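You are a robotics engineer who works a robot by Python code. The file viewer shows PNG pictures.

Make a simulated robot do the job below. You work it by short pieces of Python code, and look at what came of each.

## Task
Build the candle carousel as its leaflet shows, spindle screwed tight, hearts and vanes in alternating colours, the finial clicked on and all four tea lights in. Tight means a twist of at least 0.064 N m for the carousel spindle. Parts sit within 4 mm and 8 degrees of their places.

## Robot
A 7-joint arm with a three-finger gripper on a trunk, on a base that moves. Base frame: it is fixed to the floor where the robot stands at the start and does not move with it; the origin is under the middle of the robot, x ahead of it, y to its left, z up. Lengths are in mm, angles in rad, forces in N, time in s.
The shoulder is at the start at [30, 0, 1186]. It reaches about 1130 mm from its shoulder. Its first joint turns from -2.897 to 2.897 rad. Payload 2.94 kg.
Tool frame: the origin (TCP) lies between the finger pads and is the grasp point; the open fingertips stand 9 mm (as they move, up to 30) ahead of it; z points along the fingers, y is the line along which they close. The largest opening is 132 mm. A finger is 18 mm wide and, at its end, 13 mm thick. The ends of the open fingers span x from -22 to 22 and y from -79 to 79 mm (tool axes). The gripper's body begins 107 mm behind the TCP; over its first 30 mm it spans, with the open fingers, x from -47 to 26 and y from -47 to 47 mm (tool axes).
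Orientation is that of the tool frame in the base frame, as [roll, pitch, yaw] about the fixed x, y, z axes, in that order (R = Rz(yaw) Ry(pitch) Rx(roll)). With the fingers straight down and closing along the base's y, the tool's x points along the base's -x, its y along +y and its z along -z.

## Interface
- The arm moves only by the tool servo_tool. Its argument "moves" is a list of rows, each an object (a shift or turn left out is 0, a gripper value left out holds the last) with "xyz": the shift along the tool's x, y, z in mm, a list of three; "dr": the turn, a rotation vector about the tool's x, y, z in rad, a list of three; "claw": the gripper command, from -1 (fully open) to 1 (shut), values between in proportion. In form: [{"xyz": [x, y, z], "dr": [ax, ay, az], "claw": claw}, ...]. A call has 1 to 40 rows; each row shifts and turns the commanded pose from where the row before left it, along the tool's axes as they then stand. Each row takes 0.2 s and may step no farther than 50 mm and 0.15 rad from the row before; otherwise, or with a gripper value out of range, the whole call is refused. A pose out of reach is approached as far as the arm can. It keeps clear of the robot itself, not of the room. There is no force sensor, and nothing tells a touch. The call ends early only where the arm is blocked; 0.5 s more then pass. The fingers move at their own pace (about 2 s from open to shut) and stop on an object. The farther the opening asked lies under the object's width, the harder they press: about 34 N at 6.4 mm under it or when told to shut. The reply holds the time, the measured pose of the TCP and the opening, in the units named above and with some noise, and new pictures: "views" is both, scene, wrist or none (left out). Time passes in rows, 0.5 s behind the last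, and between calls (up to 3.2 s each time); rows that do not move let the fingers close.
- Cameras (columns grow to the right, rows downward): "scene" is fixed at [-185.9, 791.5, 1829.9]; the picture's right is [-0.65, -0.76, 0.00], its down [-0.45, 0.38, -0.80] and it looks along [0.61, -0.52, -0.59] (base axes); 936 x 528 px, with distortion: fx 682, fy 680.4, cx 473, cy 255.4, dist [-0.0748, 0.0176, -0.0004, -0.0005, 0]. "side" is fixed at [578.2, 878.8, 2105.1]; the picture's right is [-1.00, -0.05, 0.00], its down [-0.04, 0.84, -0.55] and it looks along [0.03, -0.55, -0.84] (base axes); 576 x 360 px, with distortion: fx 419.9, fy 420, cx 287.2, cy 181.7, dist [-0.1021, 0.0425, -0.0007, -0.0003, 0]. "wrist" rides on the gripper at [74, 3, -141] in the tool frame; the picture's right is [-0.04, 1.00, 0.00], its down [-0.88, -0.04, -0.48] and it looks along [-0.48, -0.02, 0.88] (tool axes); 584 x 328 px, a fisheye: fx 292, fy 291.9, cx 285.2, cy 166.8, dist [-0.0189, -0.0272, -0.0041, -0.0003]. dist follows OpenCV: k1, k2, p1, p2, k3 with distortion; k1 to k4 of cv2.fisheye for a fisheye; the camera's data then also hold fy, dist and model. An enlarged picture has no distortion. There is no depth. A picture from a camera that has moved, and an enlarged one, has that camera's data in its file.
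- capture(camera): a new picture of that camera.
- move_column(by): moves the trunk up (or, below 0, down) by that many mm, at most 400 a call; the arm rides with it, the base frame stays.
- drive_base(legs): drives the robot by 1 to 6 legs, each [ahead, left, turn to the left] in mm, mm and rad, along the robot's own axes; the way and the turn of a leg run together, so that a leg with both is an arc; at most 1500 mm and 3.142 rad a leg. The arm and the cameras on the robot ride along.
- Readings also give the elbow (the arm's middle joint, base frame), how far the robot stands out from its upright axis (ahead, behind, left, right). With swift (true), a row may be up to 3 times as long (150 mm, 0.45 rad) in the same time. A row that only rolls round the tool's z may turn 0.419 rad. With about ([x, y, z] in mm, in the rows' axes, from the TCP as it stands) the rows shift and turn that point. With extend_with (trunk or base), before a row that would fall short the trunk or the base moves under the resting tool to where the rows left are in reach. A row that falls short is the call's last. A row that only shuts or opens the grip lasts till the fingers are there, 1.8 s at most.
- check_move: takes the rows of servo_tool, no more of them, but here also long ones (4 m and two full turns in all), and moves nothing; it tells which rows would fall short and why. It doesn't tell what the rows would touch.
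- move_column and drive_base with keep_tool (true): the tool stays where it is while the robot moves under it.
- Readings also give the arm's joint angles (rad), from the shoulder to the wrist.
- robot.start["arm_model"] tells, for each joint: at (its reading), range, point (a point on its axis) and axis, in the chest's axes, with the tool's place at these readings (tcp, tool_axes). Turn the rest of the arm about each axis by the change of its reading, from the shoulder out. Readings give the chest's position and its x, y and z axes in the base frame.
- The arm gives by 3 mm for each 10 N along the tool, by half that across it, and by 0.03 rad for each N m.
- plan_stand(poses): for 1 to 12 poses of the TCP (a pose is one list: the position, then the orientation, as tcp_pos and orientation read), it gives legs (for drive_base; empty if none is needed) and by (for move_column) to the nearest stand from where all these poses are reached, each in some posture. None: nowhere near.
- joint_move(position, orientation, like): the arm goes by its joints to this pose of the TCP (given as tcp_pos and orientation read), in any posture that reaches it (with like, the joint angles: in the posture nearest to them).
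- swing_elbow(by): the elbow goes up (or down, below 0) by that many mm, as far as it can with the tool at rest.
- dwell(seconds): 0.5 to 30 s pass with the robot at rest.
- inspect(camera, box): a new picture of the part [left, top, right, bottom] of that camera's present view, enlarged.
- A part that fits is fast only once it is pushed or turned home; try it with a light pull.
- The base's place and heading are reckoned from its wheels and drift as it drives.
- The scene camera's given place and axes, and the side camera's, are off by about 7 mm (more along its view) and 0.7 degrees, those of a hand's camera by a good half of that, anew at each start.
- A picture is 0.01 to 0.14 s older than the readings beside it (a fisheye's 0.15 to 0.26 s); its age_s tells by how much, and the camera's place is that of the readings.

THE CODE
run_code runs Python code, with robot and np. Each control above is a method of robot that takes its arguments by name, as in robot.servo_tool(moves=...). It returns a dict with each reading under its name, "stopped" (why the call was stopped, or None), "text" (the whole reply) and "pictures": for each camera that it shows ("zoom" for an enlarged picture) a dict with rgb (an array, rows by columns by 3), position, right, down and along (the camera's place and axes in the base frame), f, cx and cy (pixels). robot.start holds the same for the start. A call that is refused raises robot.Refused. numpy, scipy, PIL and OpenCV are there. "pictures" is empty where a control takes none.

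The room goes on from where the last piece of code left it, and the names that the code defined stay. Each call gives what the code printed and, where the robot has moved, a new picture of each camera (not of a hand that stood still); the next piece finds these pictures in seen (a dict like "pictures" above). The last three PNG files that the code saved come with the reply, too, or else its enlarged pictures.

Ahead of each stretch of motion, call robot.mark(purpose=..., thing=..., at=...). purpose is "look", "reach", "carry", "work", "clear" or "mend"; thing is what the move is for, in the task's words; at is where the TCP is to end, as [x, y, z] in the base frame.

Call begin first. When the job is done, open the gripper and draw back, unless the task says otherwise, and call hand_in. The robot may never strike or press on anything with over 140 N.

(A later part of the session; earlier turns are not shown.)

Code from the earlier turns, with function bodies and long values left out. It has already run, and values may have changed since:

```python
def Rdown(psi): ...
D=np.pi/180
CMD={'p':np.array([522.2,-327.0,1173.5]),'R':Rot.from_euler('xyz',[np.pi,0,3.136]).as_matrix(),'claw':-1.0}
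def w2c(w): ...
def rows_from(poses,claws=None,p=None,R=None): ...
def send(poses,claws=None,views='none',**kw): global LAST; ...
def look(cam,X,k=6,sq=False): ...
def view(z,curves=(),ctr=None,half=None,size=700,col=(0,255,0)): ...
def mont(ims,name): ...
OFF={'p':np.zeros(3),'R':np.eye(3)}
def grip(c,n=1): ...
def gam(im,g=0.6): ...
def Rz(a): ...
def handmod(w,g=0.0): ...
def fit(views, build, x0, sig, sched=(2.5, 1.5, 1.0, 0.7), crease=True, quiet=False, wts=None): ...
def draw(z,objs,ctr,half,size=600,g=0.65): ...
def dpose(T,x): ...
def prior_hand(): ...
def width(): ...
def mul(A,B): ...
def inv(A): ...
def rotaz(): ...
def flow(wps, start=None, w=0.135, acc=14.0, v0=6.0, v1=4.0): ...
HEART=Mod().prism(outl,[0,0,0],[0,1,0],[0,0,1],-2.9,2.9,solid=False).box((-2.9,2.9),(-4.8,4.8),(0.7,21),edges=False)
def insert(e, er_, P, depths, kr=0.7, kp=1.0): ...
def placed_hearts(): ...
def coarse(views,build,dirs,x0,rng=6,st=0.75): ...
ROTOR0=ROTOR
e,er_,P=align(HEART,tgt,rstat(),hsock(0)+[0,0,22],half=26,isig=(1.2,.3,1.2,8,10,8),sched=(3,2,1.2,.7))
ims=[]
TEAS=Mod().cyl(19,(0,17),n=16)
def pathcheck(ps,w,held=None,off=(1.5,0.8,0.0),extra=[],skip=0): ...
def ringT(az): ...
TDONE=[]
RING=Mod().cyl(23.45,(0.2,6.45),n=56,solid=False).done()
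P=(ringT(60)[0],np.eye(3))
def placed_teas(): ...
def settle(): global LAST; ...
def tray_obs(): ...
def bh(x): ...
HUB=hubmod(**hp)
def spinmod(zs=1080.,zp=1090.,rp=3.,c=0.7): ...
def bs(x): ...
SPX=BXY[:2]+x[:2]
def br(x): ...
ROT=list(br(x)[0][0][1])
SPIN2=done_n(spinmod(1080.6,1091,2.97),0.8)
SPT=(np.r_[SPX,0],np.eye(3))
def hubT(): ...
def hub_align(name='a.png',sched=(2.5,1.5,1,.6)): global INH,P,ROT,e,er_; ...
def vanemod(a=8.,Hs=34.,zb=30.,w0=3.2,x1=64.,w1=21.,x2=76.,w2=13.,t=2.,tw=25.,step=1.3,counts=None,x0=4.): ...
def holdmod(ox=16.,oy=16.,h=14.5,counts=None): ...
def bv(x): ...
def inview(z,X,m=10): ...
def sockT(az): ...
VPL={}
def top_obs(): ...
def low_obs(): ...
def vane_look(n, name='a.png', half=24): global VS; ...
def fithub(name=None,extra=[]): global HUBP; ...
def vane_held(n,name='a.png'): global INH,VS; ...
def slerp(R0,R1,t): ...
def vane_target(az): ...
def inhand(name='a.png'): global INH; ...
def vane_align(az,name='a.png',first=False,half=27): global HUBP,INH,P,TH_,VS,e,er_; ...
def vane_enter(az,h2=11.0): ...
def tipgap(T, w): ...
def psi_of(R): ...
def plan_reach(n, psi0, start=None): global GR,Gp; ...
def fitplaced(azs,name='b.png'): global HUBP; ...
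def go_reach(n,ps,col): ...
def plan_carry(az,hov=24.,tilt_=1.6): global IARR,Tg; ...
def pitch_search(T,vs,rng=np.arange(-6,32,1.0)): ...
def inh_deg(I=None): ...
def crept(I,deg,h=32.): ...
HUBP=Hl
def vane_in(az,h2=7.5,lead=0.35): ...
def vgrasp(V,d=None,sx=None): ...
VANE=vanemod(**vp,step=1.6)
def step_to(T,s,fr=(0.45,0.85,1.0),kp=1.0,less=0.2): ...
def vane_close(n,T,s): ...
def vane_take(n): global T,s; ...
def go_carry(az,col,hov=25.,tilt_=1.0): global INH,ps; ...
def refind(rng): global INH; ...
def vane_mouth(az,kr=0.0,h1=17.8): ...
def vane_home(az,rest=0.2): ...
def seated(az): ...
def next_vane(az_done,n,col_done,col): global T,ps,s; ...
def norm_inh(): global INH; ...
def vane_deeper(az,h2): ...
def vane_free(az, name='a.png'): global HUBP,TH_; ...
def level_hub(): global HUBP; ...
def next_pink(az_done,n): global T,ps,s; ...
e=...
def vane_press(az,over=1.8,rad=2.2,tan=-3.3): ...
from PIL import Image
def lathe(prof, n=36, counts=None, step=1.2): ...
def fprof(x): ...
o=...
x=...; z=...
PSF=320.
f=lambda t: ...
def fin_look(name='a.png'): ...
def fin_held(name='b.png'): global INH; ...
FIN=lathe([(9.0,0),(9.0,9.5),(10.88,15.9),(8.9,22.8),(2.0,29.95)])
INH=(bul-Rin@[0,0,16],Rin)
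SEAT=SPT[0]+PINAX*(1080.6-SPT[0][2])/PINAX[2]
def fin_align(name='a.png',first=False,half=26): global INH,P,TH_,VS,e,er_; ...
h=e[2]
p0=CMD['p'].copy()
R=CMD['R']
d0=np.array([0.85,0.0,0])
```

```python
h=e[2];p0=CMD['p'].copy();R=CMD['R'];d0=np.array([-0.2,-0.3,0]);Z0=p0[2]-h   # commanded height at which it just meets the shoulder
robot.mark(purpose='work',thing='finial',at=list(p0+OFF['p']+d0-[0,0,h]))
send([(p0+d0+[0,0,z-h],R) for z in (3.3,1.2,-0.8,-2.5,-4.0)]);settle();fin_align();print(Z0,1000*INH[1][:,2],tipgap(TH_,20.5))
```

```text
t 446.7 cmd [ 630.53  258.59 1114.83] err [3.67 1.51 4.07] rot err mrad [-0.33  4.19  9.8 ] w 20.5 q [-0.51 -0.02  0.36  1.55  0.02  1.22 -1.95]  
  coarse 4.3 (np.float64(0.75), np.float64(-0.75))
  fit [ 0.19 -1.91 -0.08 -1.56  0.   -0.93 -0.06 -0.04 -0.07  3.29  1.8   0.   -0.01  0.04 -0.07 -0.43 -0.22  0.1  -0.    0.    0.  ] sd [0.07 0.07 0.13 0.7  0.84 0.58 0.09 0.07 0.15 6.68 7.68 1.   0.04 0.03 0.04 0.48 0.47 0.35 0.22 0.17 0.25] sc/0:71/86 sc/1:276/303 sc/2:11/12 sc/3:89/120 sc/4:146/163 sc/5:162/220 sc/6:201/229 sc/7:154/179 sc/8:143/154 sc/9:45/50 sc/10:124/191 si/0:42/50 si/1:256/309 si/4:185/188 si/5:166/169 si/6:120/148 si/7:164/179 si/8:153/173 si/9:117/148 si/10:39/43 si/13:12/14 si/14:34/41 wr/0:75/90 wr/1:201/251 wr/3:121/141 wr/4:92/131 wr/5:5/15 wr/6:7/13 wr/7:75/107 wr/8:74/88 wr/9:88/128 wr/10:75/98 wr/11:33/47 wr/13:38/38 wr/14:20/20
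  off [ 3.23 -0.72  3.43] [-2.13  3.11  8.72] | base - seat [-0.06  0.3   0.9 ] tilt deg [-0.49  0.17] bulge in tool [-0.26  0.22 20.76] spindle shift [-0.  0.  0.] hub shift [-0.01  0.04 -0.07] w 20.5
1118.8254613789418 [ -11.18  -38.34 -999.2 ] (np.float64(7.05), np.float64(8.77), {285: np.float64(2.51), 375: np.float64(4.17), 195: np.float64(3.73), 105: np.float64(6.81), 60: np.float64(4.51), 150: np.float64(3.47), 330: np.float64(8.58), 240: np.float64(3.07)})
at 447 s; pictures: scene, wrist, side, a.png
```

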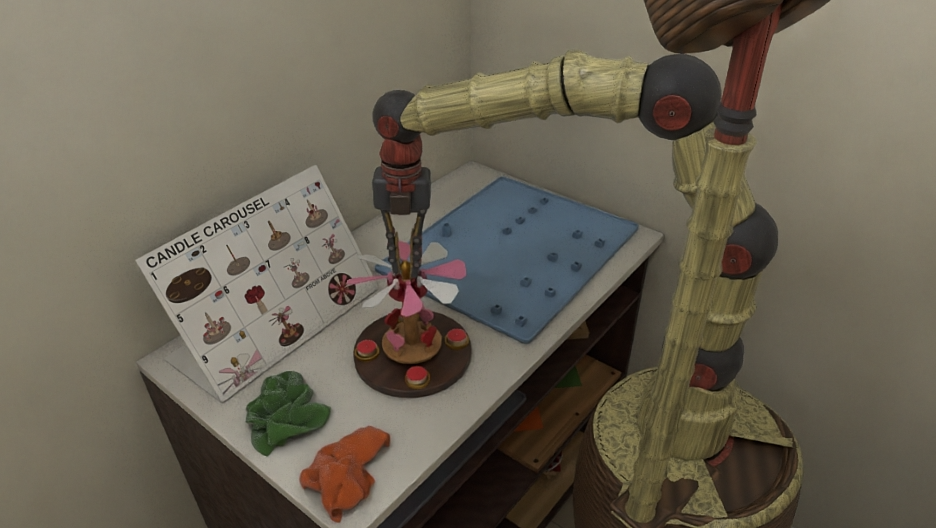

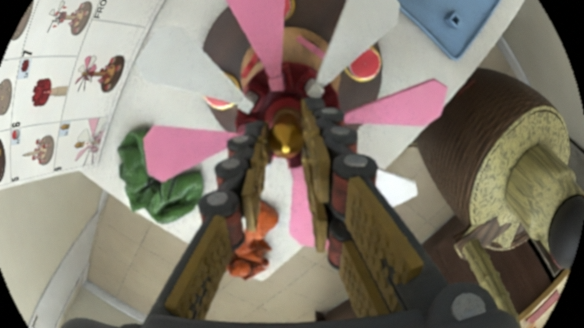

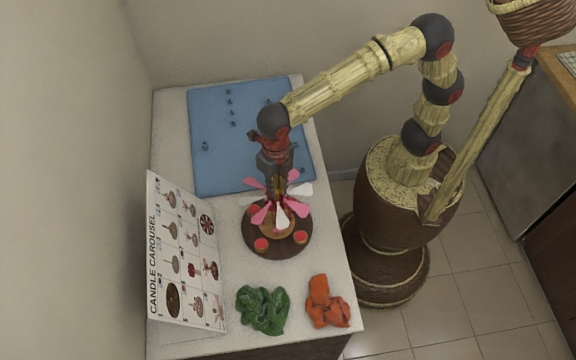

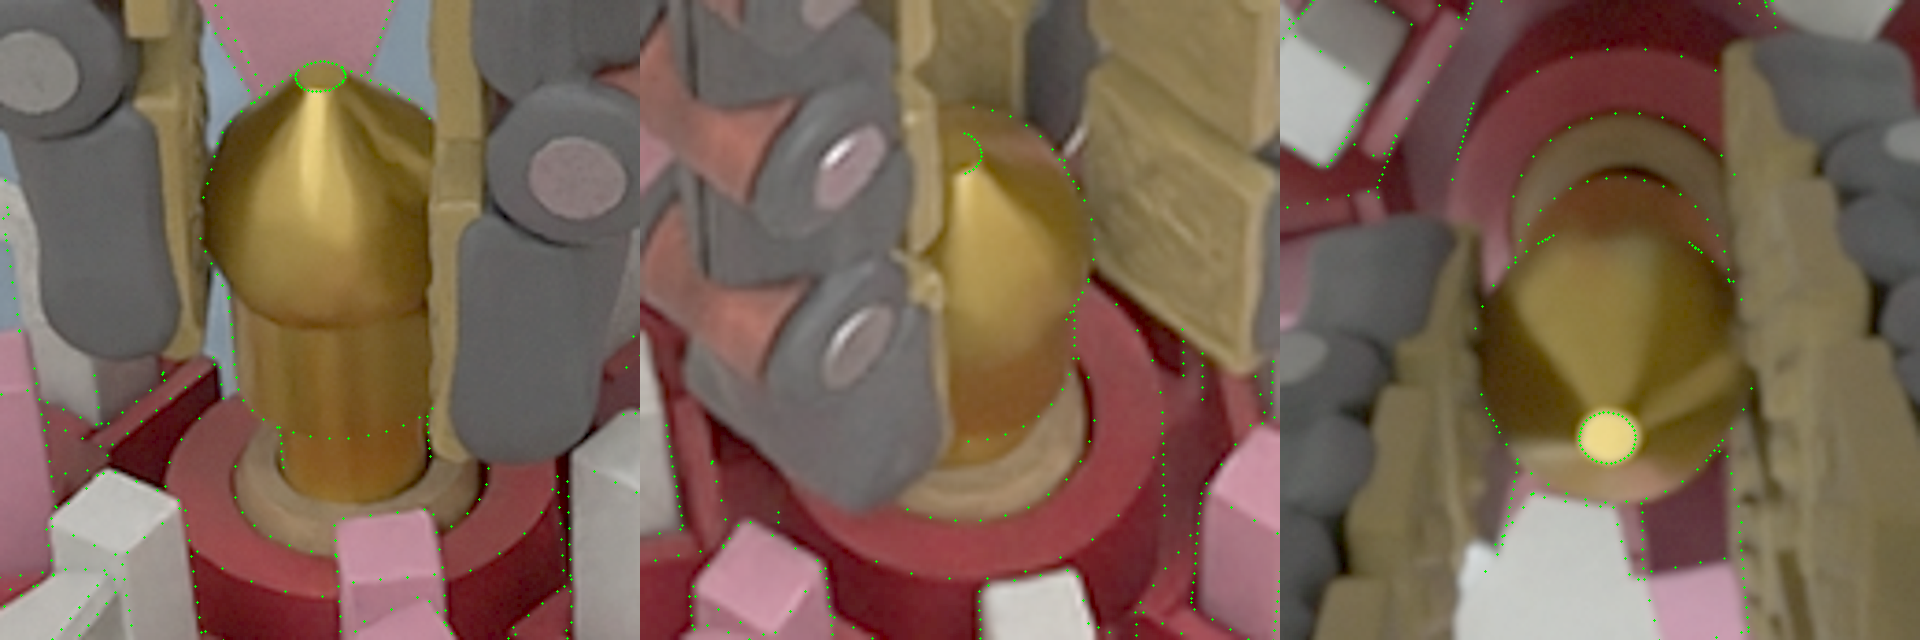

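```python
zs=[e[2]];p0=CMD['p'].copy();R=CMD['R']
send([(p0+[0,-0.1,-z],R) for z in (1.8,3.6)]);settle();fin_align();print(1000*INH[1][:,2],tipgap(TH_,20.5));zs.append(e[2])
```

```text
t 447.8 cmd [ 630.53  258.49 1111.23] err [3.77 1.41 7.67] rot err mrad [1.32 1.49 8.77] w 20.5 q [-0.51 -0.02  0.36  1.55  0.02  1.22 -1.95]  
  coarse 4.33 (np.float64(0.0), np.float64(-0.75))
  fit [-0.18 -1.81 -0.33 -1.7  -0.   -1.04  0.01  0.05  0.01  2.11  0.19  0.   -0.01  0.06  0.03 -0.08  0.29  0.1  -0.02 -0.03  0.  ] sd [0.07 0.07 0.13 0.71 0.85 0.58 0.09 0.07 0.15 6.57 7.51 1.   0.04 0.03 0.04 0.48 0.48 0.35 0.22 0.18 0.25] sc/0:71/86 sc/1:277/302 sc/2:8/12 sc/3:89/120 sc/4:155/165 sc/5:162/220 sc/6:207/229 sc/7:164/179 sc/8:137/144 sc/9:47/51 sc/10:123/191 si/0:41/50 si/1:263/309 si/4:180/189 si/5:168/170 si/6:121/148 si/7:172/179 si/8:153/173 si/9:116/148 si/10:40/43 si/13:12/14 si/14:34/41 wr/0:80/90 wr/1:198/249 wr/3:123/141 wr/4:91/131 wr/5:5/15 wr/6:10/13 wr/7:76/108 wr/8:72/88 wr/9:82/128 wr/10:76/98 wr/11:33/47 wr/13:38/39 wr/14:20/20
  off [ 3.26 -0.82  7.1 ] [0.23 1.63 9.55] | base - seat [0.04 0.21 0.96] tilt deg [-0.27  0.  ] bulge in tool [-0.25  0.27 20.78] spindle shift [-0.02 -0.03  0.  ] hub shift [-0.01  0.06  0.03] w 20.5
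[ -11.37  -36.23 -999.28] (np.float64(7.13), np.float64(8.8), {285: np.float64(2.5), 375: np.float64(4.26), 195: np.float64(3.74), 105: np.float64(6.86), 60: np.float64(4.64), 150: np.float64(3.52), 330: np.float64(8.64), 240: np.float64(3.08)})
at 448 s; pictures: scene, wrist, side, a.png
```

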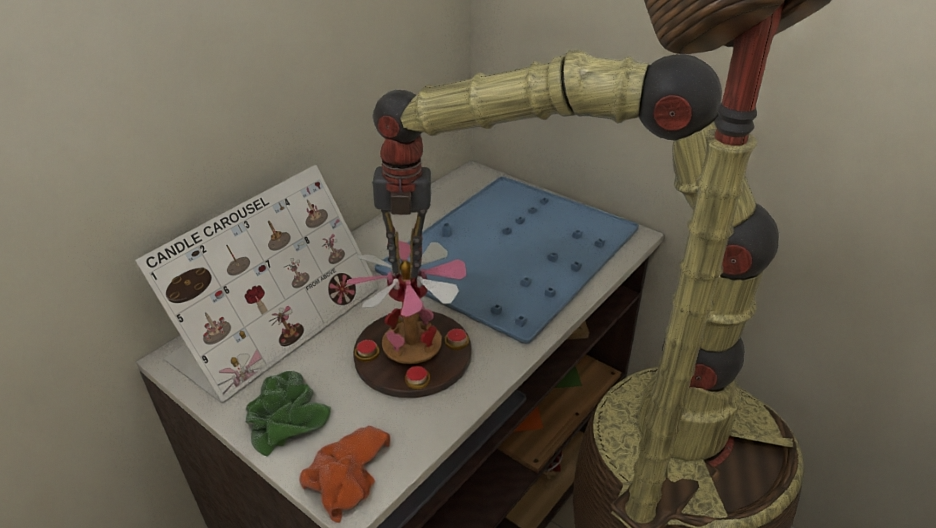

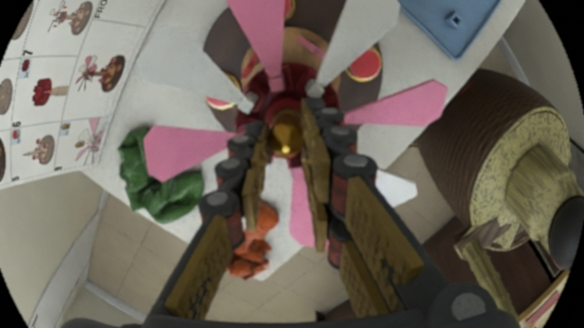

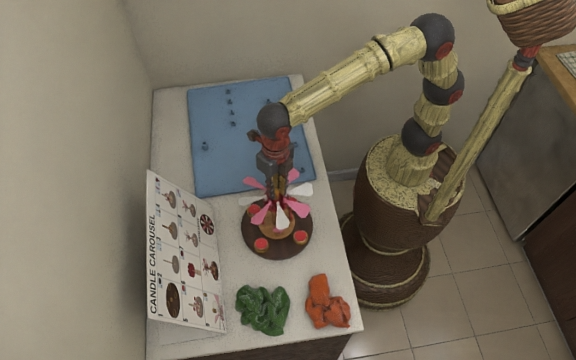

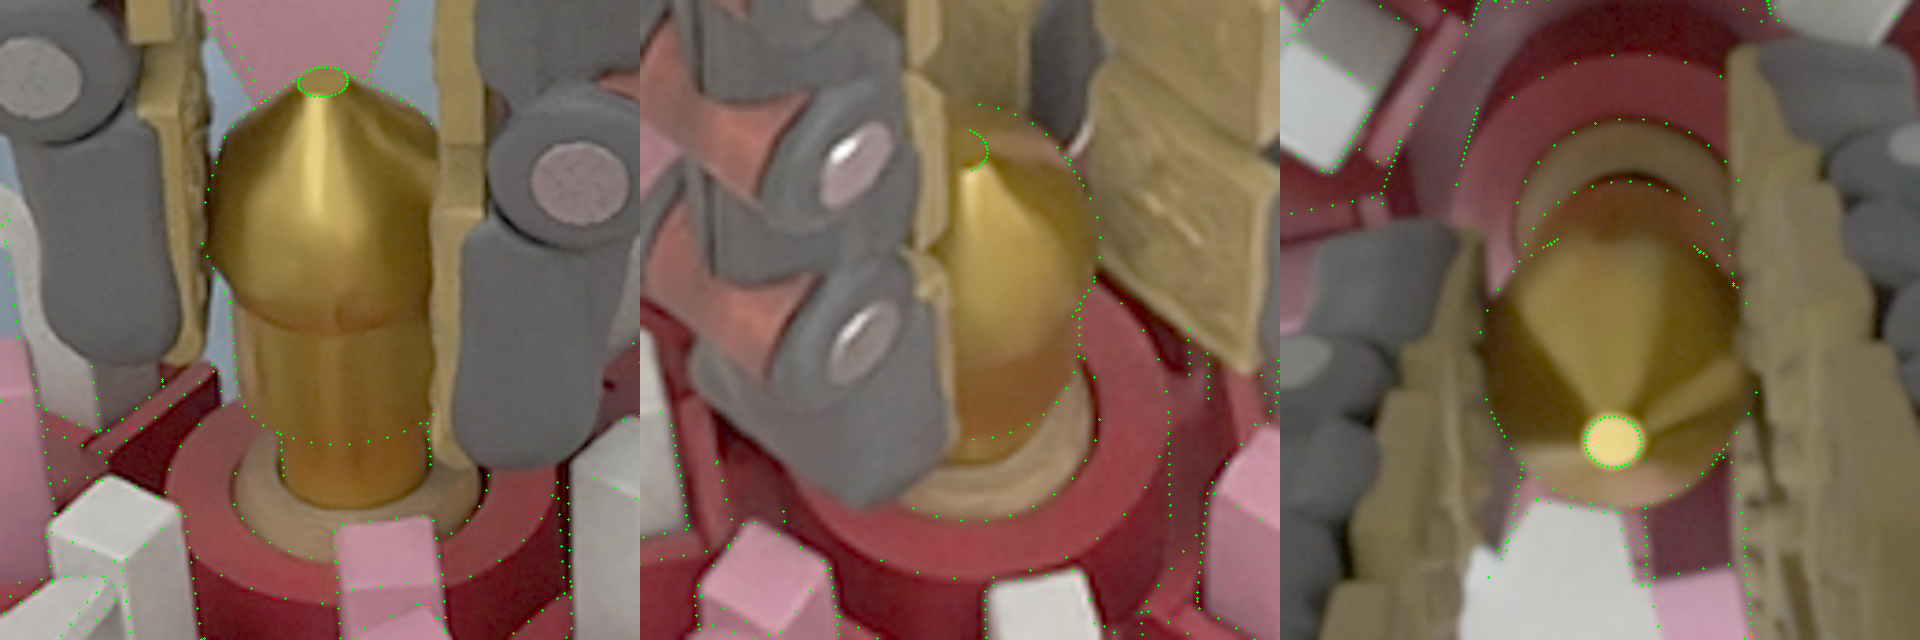

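```python
p0=CMD['p'].copy();R=CMD['R']
robot.mark(purpose='work',thing='finial',at=list(TH_[0]))
send([(np.r_[p0[:2],z],R) for z in (1115.0,1118.5,1120.5,1121.7)]);settle();fin_align();print(1000*INH[1][:,2],tipgap(TH_,20.5));zs.append(e[2]);print(zs)
```

```text
t 449.2 cmd [ 630.53  258.49 1121.7 ] err [ 3.87  1.61 -2.9 ] rot err mrad [-1.21  6.25  7.82] w 20.5 q [-0.51 -0.02  0.36  1.55  0.02  1.23 -1.95]  
  coarse 4.3 (np.float64(0.0), np.float64(0.0))
  fit [-0.09 -1.21 -0.07 -1.21 -1.01  0.95 -0.04 -0.05 -0.08  4.24 -2.07  0.    0.01  0.06 -0.04 -0.49 -0.22  0.13 -0.   -0.   -0.  ] sd [0.07 0.07 0.13 0.7  0.84 0.58 0.09 0.07 0.15 6.57 7.7  1.   0.04 0.03 0.04 0.48 0.48 0.36 0.22 0.17 0.25] sc/0:68/85 sc/1:273/302 sc/2:10/12 sc/3:92/120 sc/4:147/163 sc/5:163/220 sc/6:203/229 sc/7:153/179 sc/8:144/154 sc/9:39/50 sc/10:128/191 si/0:38/50 si/1:265/309 si/4:180/188 si/5:167/169 si/6:115/148 si/7:169/179 si/8:156/173 si/9:115/148 si/10:39/43 si/13:12/14 si/14:32/41 wr/0:76/89 wr/1:198/250 wr/3:120/138 wr/4:91/136 wr/5:5/15 wr/6:11/13 wr/7:71/104 wr/8:78/88 wr/9:80/127 wr/10:75/96 wr/11:35/47 wr/13:37/38 wr/14:18/18
  off [ 3.33 -0.61 -3.5 ] [-3.41  6.05  9.02] | base - seat [-0.06  0.39  0.91] tilt deg [-0.21  0.19] bulge in tool [-0.29  0.23 20.7 ] spindle shift [-0. -0. -0.] hub shift [ 0.01  0.06 -0.04] w 20.5
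[  -9.3   -32.   -999.44] (np.float64(7.07), np.float64(8.75), {285: np.float64(2.49), 375: np.float64(4.05), 195: np.float64(3.75), 105: np.float64(6.82), 60: np.float64(4.42), 150: np.float64(3.47), 330: np.float64(8.59), 240: np.float64(3.08)})
[np.float64(0.8970459051183244), np.float64(0.955012450451314), np.float64(0.9082967004907139)]
at 450 s; pictures: scene, wrist, side, a.png
```

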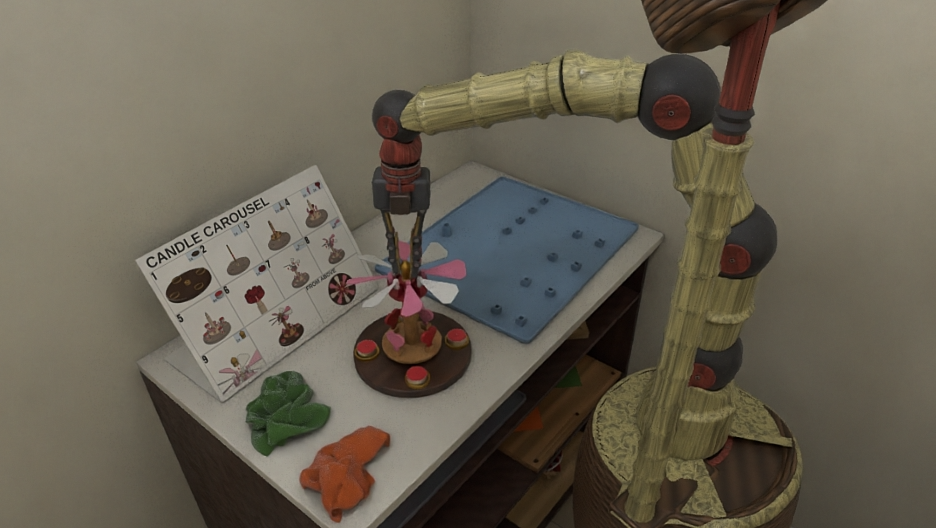

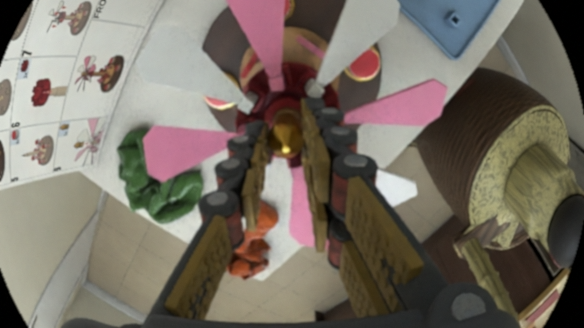

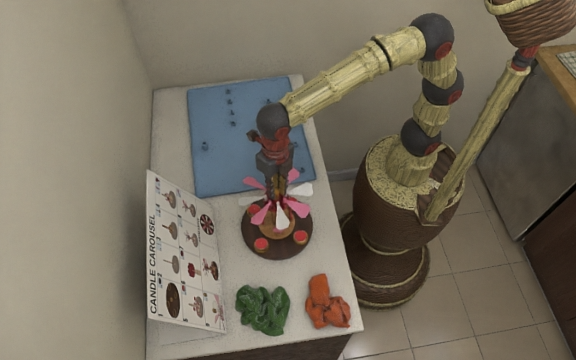

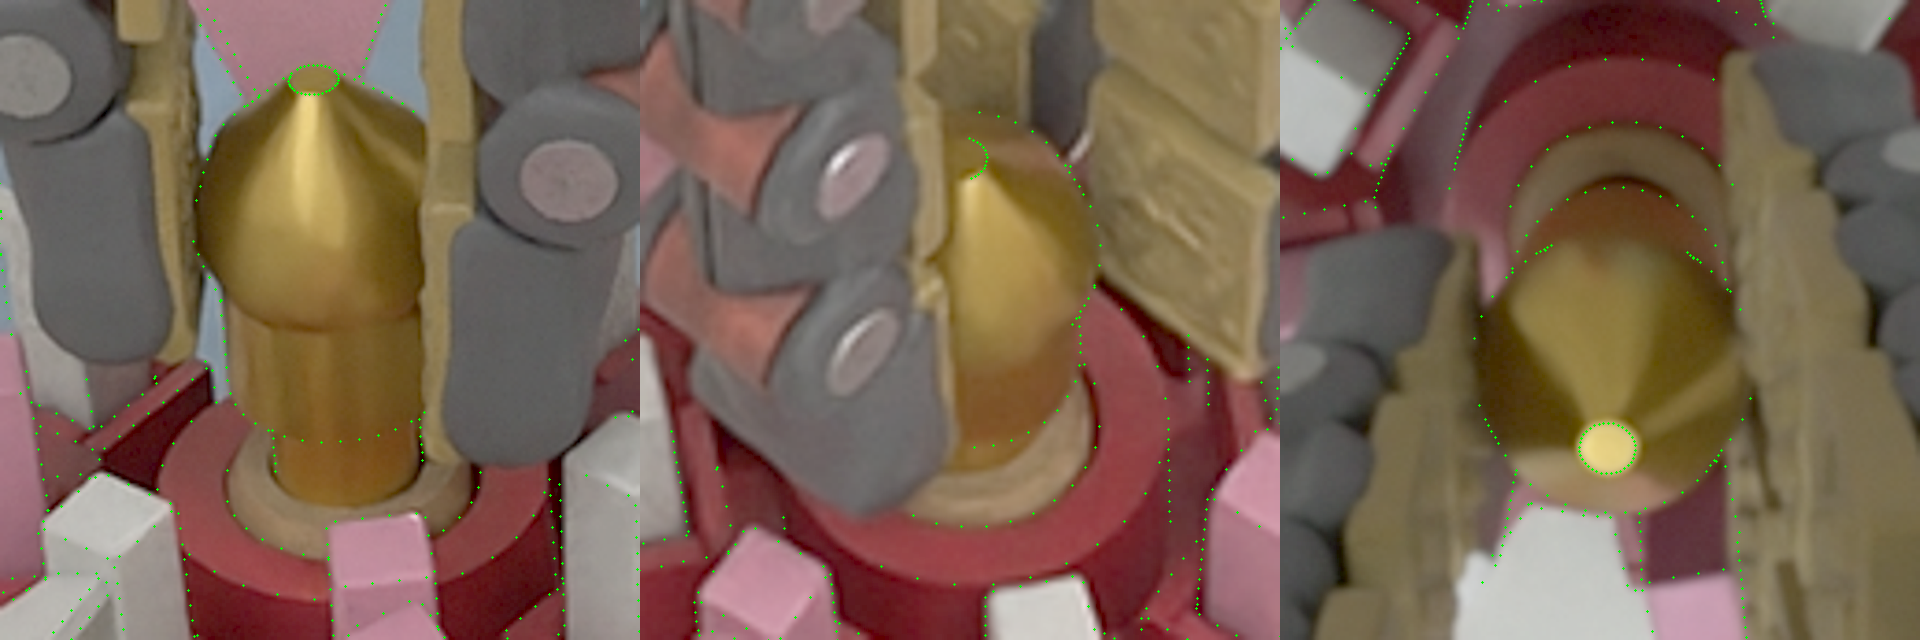

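```python
FINP=P;z_pull=TH_[0][2]
robot.mark(purpose='clear',thing='finial',at=list(TH_[0]))
grip(w2c(32));settle()
def fin_free(name='a.png',hand_=True,half=26):
    global TH_,FINP
    T0_=prior_hand();hm=handmod(width(),0.6);ctr=FINP[0]+[0,0,6];vs=[look('scene',ctr),look('side',ctr)]+([look('wrist',ctr,2.2)] if hand_ else []);F0_=mul(FINP,(np.array([0,0,16.]),np.eye(3)));dn=(np.array([0,0,-16.]),np.eye(3))
    def build(x):
        T=dpose(T0_,x[:6]);Q=mul(dpose(F0_,x[6:12]),dn);Hh=dpose(HUBP,x[12:18])
        return [(FIN,Q,1),(HUB,Hh,1),(SPIN2,SPT,1)]+[(VANE,mul(Hh,mul(inv(HUBP),VPL[a])),1) for a in VPL]+[(RING,ringT(a),1) for a in TDONE]+[(TEAS,ringT(a),0) for a in TDONE]+[(ROTOR0,ROT,0)]+[(m,T_,0) for _,m,T_ in placed_hearts()]+[(hm,T,0)],T
    x=np.zeros(18);x[:3]=[0,-1.5,0]
    if hand_: x=coarse(vs[2:],build,np.eye(18)[:2],x,rng=2.25)
    x=fit(vs,build,x,[1.5,1.5,1.2,4,4,4,.5,.5,1,20,20,1,.3,.3,.3,4,4,8],(2,1.4,1,.6),quiet=True);objs,T=build(x);TH_=T;FINP=objs[0][1]
    OFF['p']=T[0]-CMD['p']
    print('  off',OFF['p'],'finial base - seat',FINP[0]-SEAT,'tilt deg',np.degrees(FINP[1][:2,2]),'w',width())
    mont([draw(z_,objs,ctr,half,640,0.55) for z_ in vs],name)
fin_free();print('hand rose',TH_[0][2]-z_pull)
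```

```text
t 450.9 cmd [ 630.53  258.49 1121.7 ] err [ 3.37  1.91 -1.5 ] rot err mrad [1.84 3.67 9.78] w 32.1 q [-0.51 -0.02  0.36  1.56  0.02  1.22 -1.95]  
  coarse 4.32 (np.float64(0.75), np.float64(0.0))
  off [ 3.98 -0.75 -1.85] finial base - seat [-0.18  0.21  1.01] tilt deg [-0.11  0.31] w 32.1
hand rose 1.6494848804290996
at 451 s; pictures: scene, wrist, side, a.png
```

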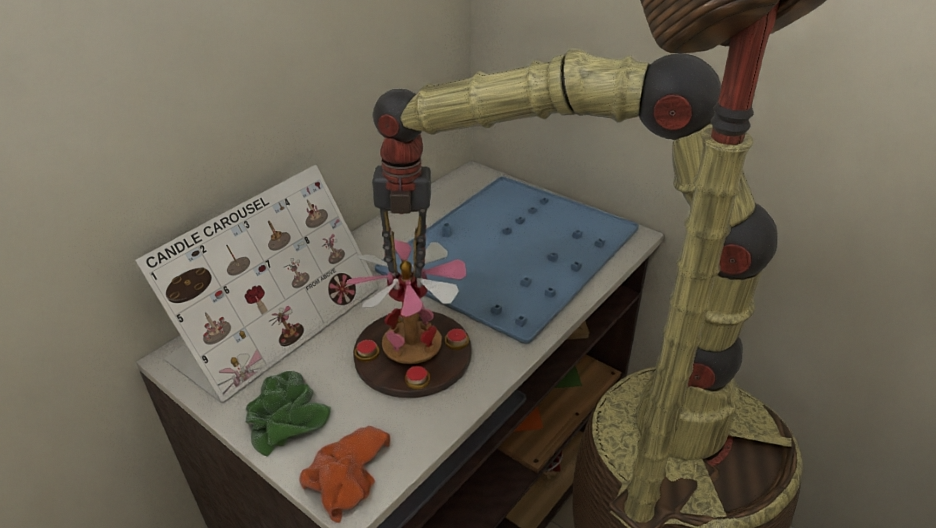

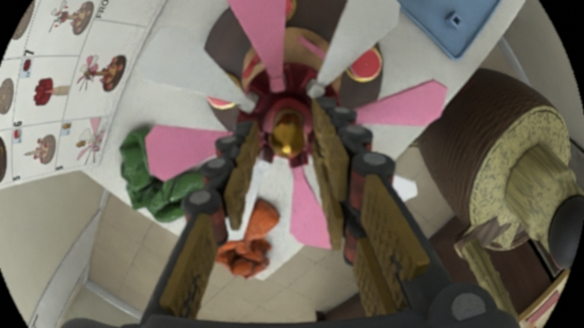

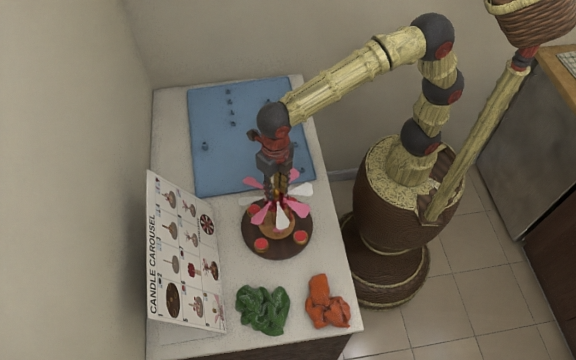

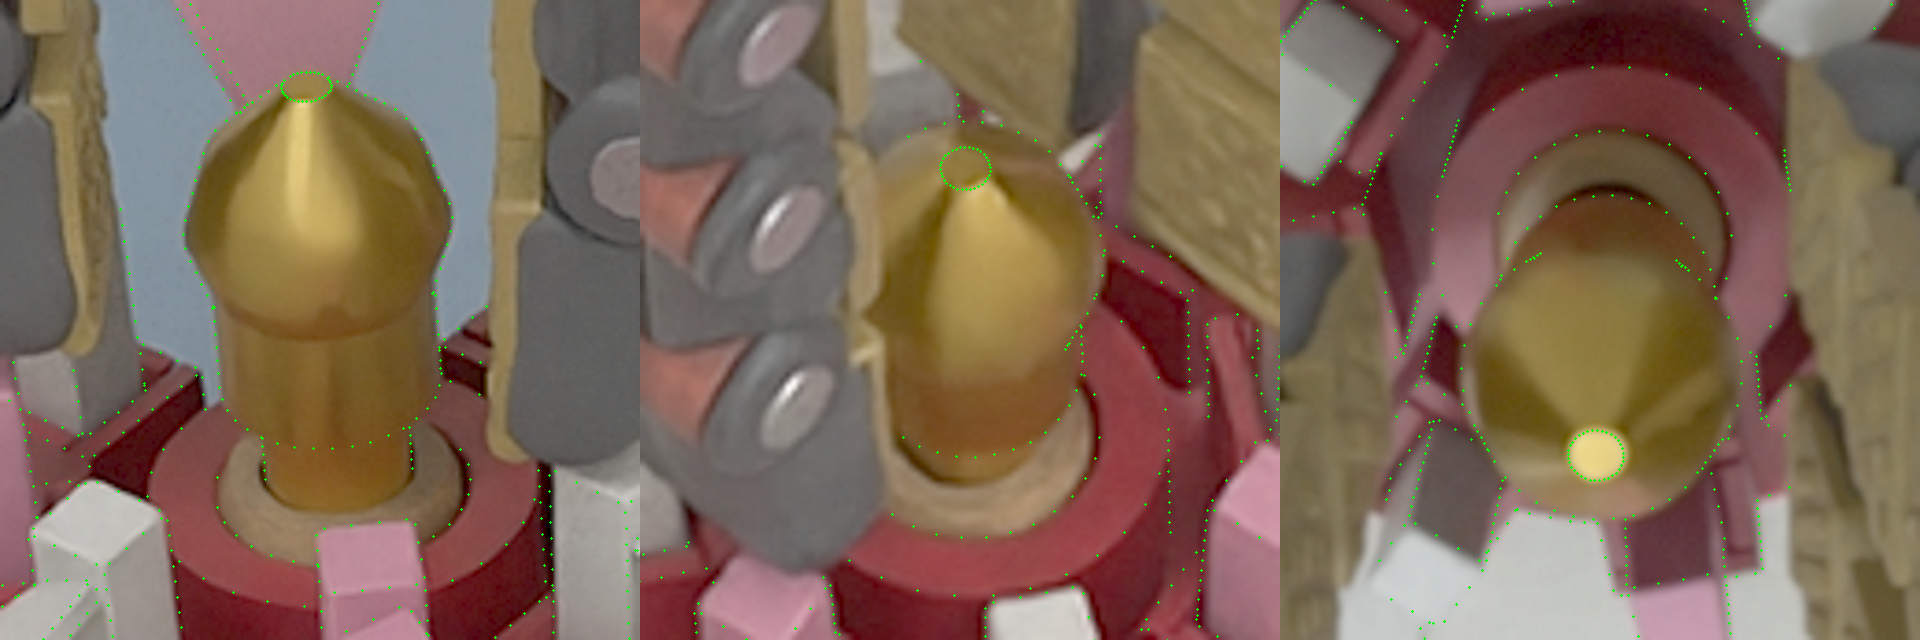

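```python
p0=CMD['p'].copy();R0c=CMD['R'].copy();end=np.array([590.,150.,1270.]);Re=Rdown(PSF*D)
ps=flow([(p0+[0,0,70],R0c,25,26),(end,Re,0,44)],v0=6,w=0.14)
ws=[32]*2+[132]*(len(ps)-2)
print(np.array([p for p,_ in ps]))
assert pathcheck(ps,ws,extra=top_obs()+[('fin',FIN,FINP)],off=(3.9,-0.8,-1.8))>2.5
r=robot.check_move(moves=rows_from(ps,None));assert 'every row' in r['text'],r['text']
robot.mark(purpose='clear',thing='finial',at=list(end))
send(ps,[None]*3+[-1.0]*(len(ps)-3));settle()
fitplaced(list(VPL),'b.png');fin_free('a.png',hand_=False)
```

```text
[[ 630.53  258.49 1132.31]
 [ 630.53  258.49 1153.92]
 [ 630.13  257.42 1177.77]
 [ 626.16  246.8  1198.87]
 [ 616.87  221.92 1218.09]
 [ 605.48  191.43 1240.1 ]
 [ 596.92  168.52 1256.63]
 [ 591.8   154.82 1266.52]
 [ 590.    150.   1270.  ]]
  clearance {'rotor': (23.4, 0), 'spindle': (11.5, 0), 'hub': (24.6, 0), 'spin2': (11.5, 0), 'v285': (8.4, 0), 'v375': (10.2, 0), 'v195': (9.4, 0), 'v105': (10.4, 0), 'v60': (10.3, 0), 'v150': (9.2, 0), 'v330': (13.7, 0), 'v240': (9.0, 0), 'fin': (3.3, 0)} rows 9
t 453.6 cmd [ 590.  150. 1270.] err [ 4.8 -1.   1. ] rot err mrad [-2.63  0.9   2.13] w 132.1 q [-0.35 -0.15  0.22  1.5  -0.    1.57 -2.1 ]  
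  hub [ 633.65  257.73 1046.41] yaw 14.74 axis [ 2.85 -0.48]
  vane 285 [-0.65 -0.65  0.08] deg [-0.87  2.98  0.26]
  vane 375 [-0.57 -0.03 -0.4 ] deg [-0.22  2.75 -0.08]
  vane 195 [-0.24  0.28 -1.07] deg [-0.62  1.75 -0.68]
  vane 105 [-0.66 -0.05 -0.72] deg [-0.24  2.73  0.12]
  vane 60 [-0.45 -0.59 -0.75] deg [-0.41  2.73  0.16]
  vane 150 [-0.94 -0.19 -0.48] deg [-0.67  3.14  0.03]
  vane 330 [-0.44 -0.09 -0.8 ] deg [-0.64  2.46  0.01]
  vane 240 [-0.56 -0.86 -0.38] deg [-1.27  2.47 -0.08]
  off [ 4.95 -2.93  0.71] finial base - seat [-0.11  0.19  0.94] tilt deg [-0.09  0.16] w 132.1
at 454 s; pictures: scene, wrist, side, b.png, a.png
```

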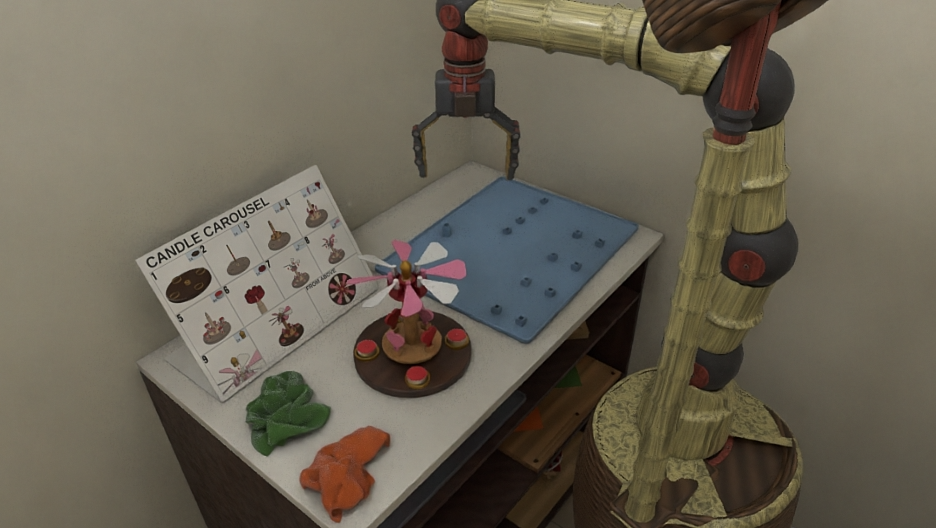

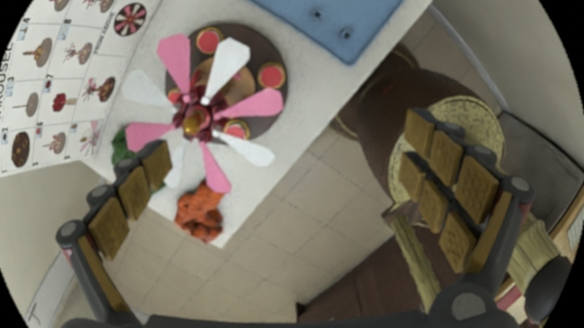

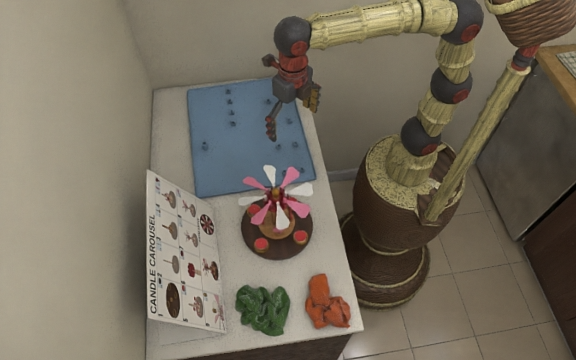

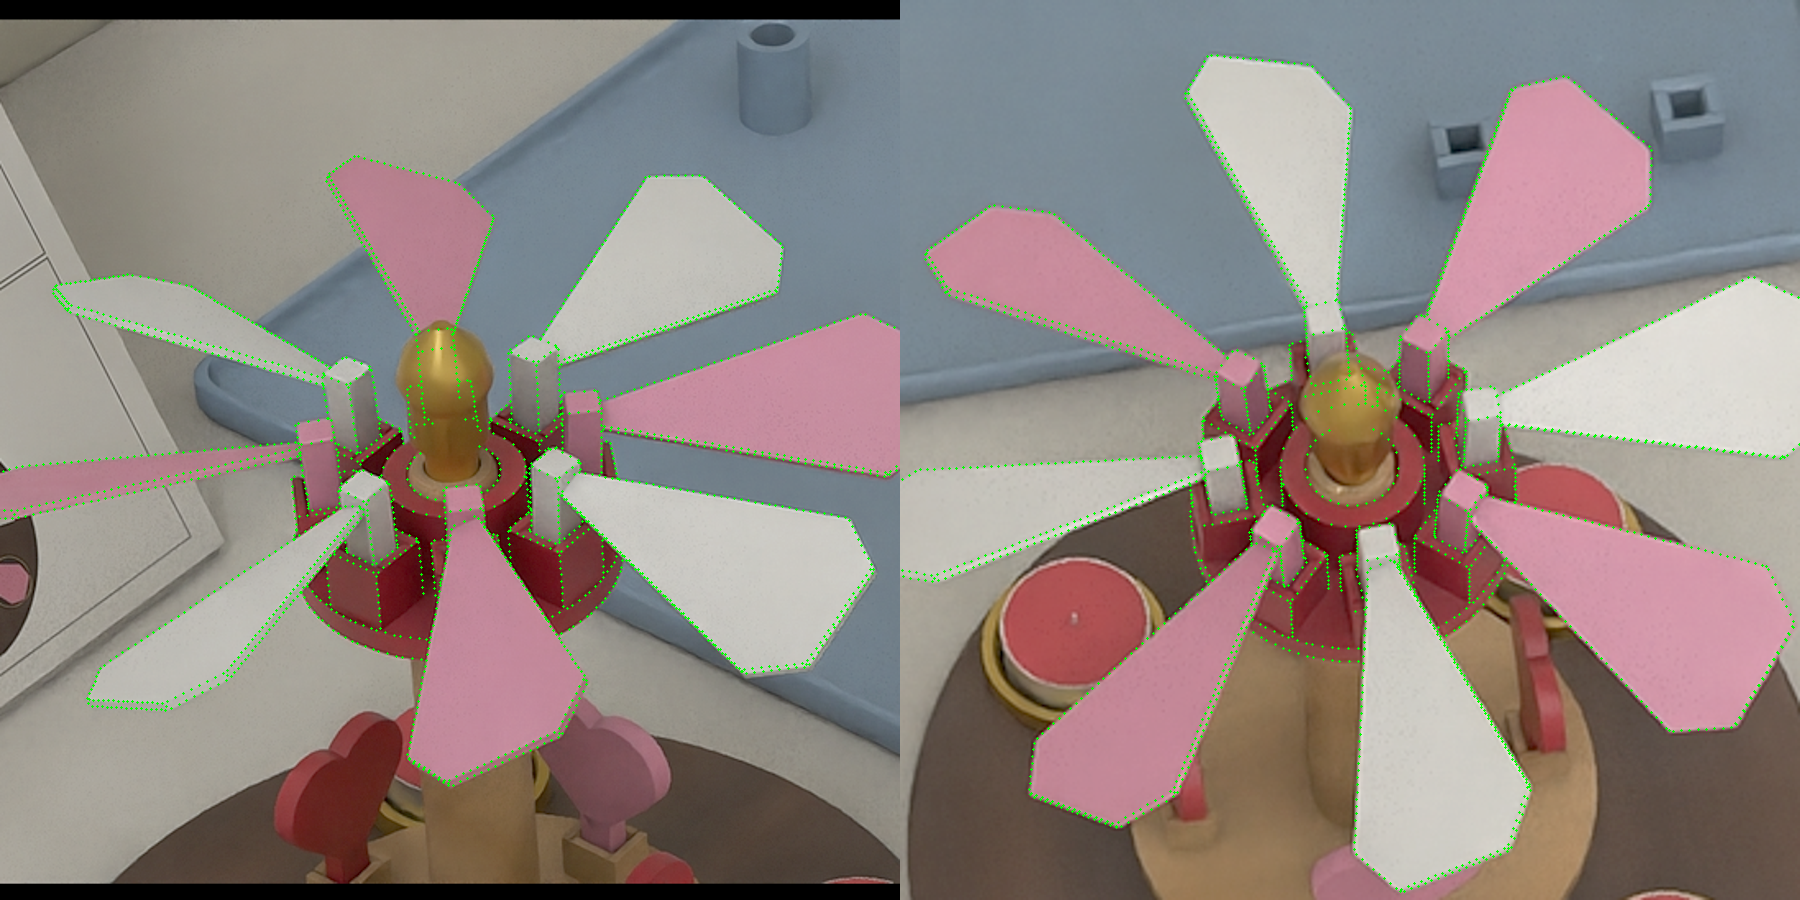

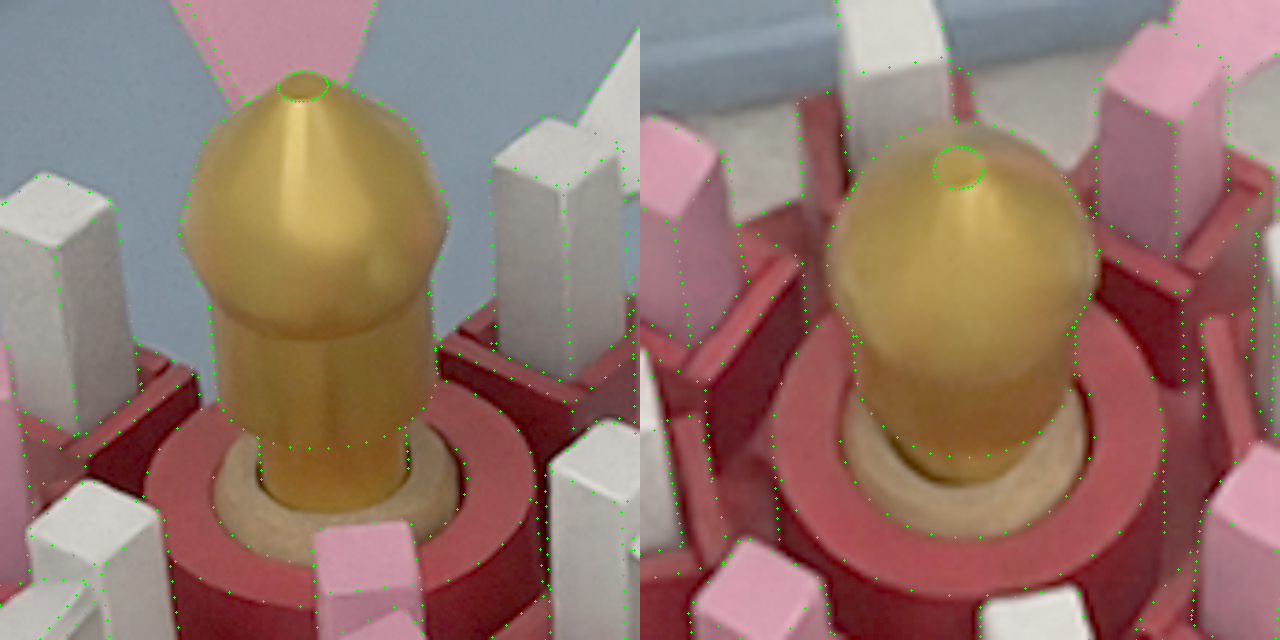

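```python
c=np.r_[SPX,935.];vs=[look('scene',c,5),look('side',c,5)];HH=placed_hearts();TT=placed_teas()
def b(x):
    o=[(ROTOR0,(ROT[0]+x[1:4],Rz(x[0]/1000)@ROT[1]),1)];i=4
    for _,m,T_ in HH+TT: o.append((m,dpose(T_,x[i:i+6]),1));i+=6
    return o+[(RING,ringT(a),1) for a in TDONE]+[(HUB,HUBP,0)]+[(VANE,VPL[a],0) for a in VPL],None
x=fit(vs,b,np.zeros(52),[20,.5,.5,.7]+[.7,.7,1.2,25,25,25]*4+[1,1,1.2,20,20,1]*4,(2.5,1.5,1,.6),quiet=True);o=b(x)[0]
print('rotor yaw',np.degrees(rotaz()+x[0]/1000),'shift',x[1:4],'hub yaw',psi_of(HUBP[1]))
for k,(n,_,_) in enumerate(HH+TT): print(n,x[4+6*k:7+6*k],'deg',np.degrees(x[7+6*k:10+6*k]/1000))
mont([draw(z_,o,c,115,900) for z_ in vs],'a.png')
c2=np.r_[SPX,990.];ims=[gam(view(look('scene',c2,2.8),[],c2,170,800),0.7),gam(view(look('wrist',c2,1.8),[],c2,150,800),0.7)];mont(ims,'b.png')
z=robot.inspect(camera='scene',box=[125,155,405,410])['pictures']['zoom'];gam(Image.fromarray(z['rgb']),0.7).save('c.png')
```

```text
Traceback (most recent call last):
  File "code214", line 6, in <module>
    x=fit(vs,b,np.zeros(52),[20,.5,.5,.7]+[.7,.7,1.2,25,25,25]*4+[1,1,1.2,20,20,1]*4,(2.5,1.5,1,.6),quiet=True);o=b(x)[0]
  File "code52", line 31, in fit
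    k,sil=visible(m,T,c,sol,crease)
          ~~~~~~~^^^^^^^^^^^^^^^^^^
  File "code52", line 12, in visible
    P=m.P@T[1].T+T[0];v=(cam-P);v/=np.linalg.norm(v,axis=1)[:,None];vl=v@T[1]
      ^^^
AttributeError: 'Mod' object has no attribute 'P'
at 454 s; pictures: 1506_zoom.png, 1507_zoom.png
```

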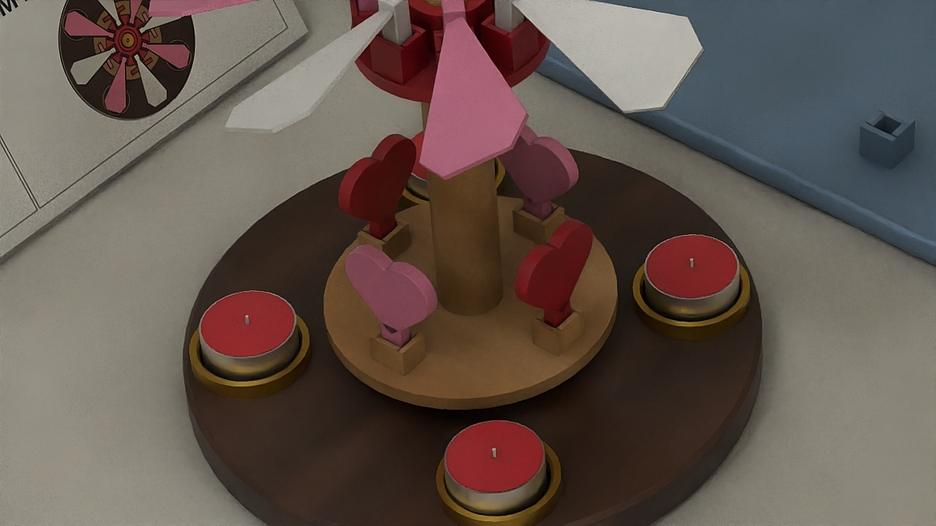

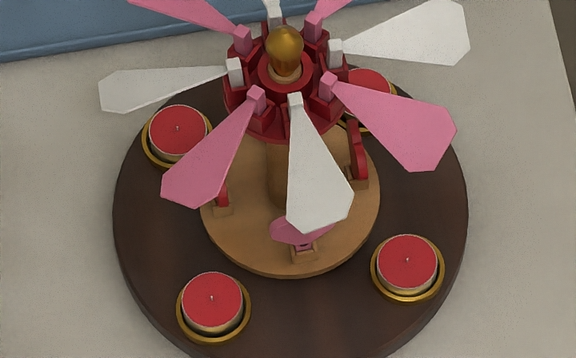

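```python
for m_ in (TEAS,HEART,ROTOR0):
    if not hasattr(m_,'P'): m_.done()
vs.append(look('wrist',c,2.0));vs=vs[:2]
x=fit(vs,b,np.zeros(52),[20,.5,.5,.7]+[.7,.7,1.2,25,25,25]*4+[1,1,1.2,20,20,1]*4,(2.5,1.5,1,.6),quiet=True);o=b(x)[0]
print('rotor yaw',np.degrees(rotaz()+x[0]/1000),'shift',x[1:4],'hub yaw',psi_of(HUBP[1]))
for k,(n,_,_) in enumerate(HH+TT): print(n,x[4+6*k:7+6*k],'deg',np.degrees(x[7+6*k:10+6*k]/1000))
mont([draw(z_,o,c,115,900) for z_ in vs],'a.png')
c2=np.r_[SPX,990.];ims=[gam(view(look('scene',c2,2.8),[],c2,170,800),0.7),gam(view(look('wrist',c2,1.8),[],c2,150,800),0.7)];mont(ims,'b.png')
z=robot.inspect(camera='scene',box=[125,155,405,410])['pictures']['zoom'];gam(Image.fromarray(z['rgb']),0.7).save('c.png')
```

```text
rotor yaw 14.662787736812056 shift [-0.02  0.05 -0.15] hub yaw 14.741624851665437
heart2 [ 0.02  0.19 -0.23] deg [-0.73 -0.11 -1.59]
heart3 [-0.16  0.15 -0.63] deg [ 0.35 -0.38 -1.78]
heart1 [ 0.4   0.1  -0.63] deg [0.11 0.39 0.4 ]
heart0 [-0.23 -0.34 -0.33] deg [-0.28  0.47 -0.99]
tea60 [ 0.17 -0.47  0.06] deg [0.73 0.43 0.  ]
tea150 [0.06 0.93 0.14] deg [-0.19  0.29  0.  ]
tea240 [ 0.53 -0.86 -0.53] deg [ 0.13  0.76 -0.  ]
tea330 [-0.88  0.13 -0.41] deg [ 0.32  0.38 -0.  ]
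at 454 s; pictures: a.png, b.png, c.png
```

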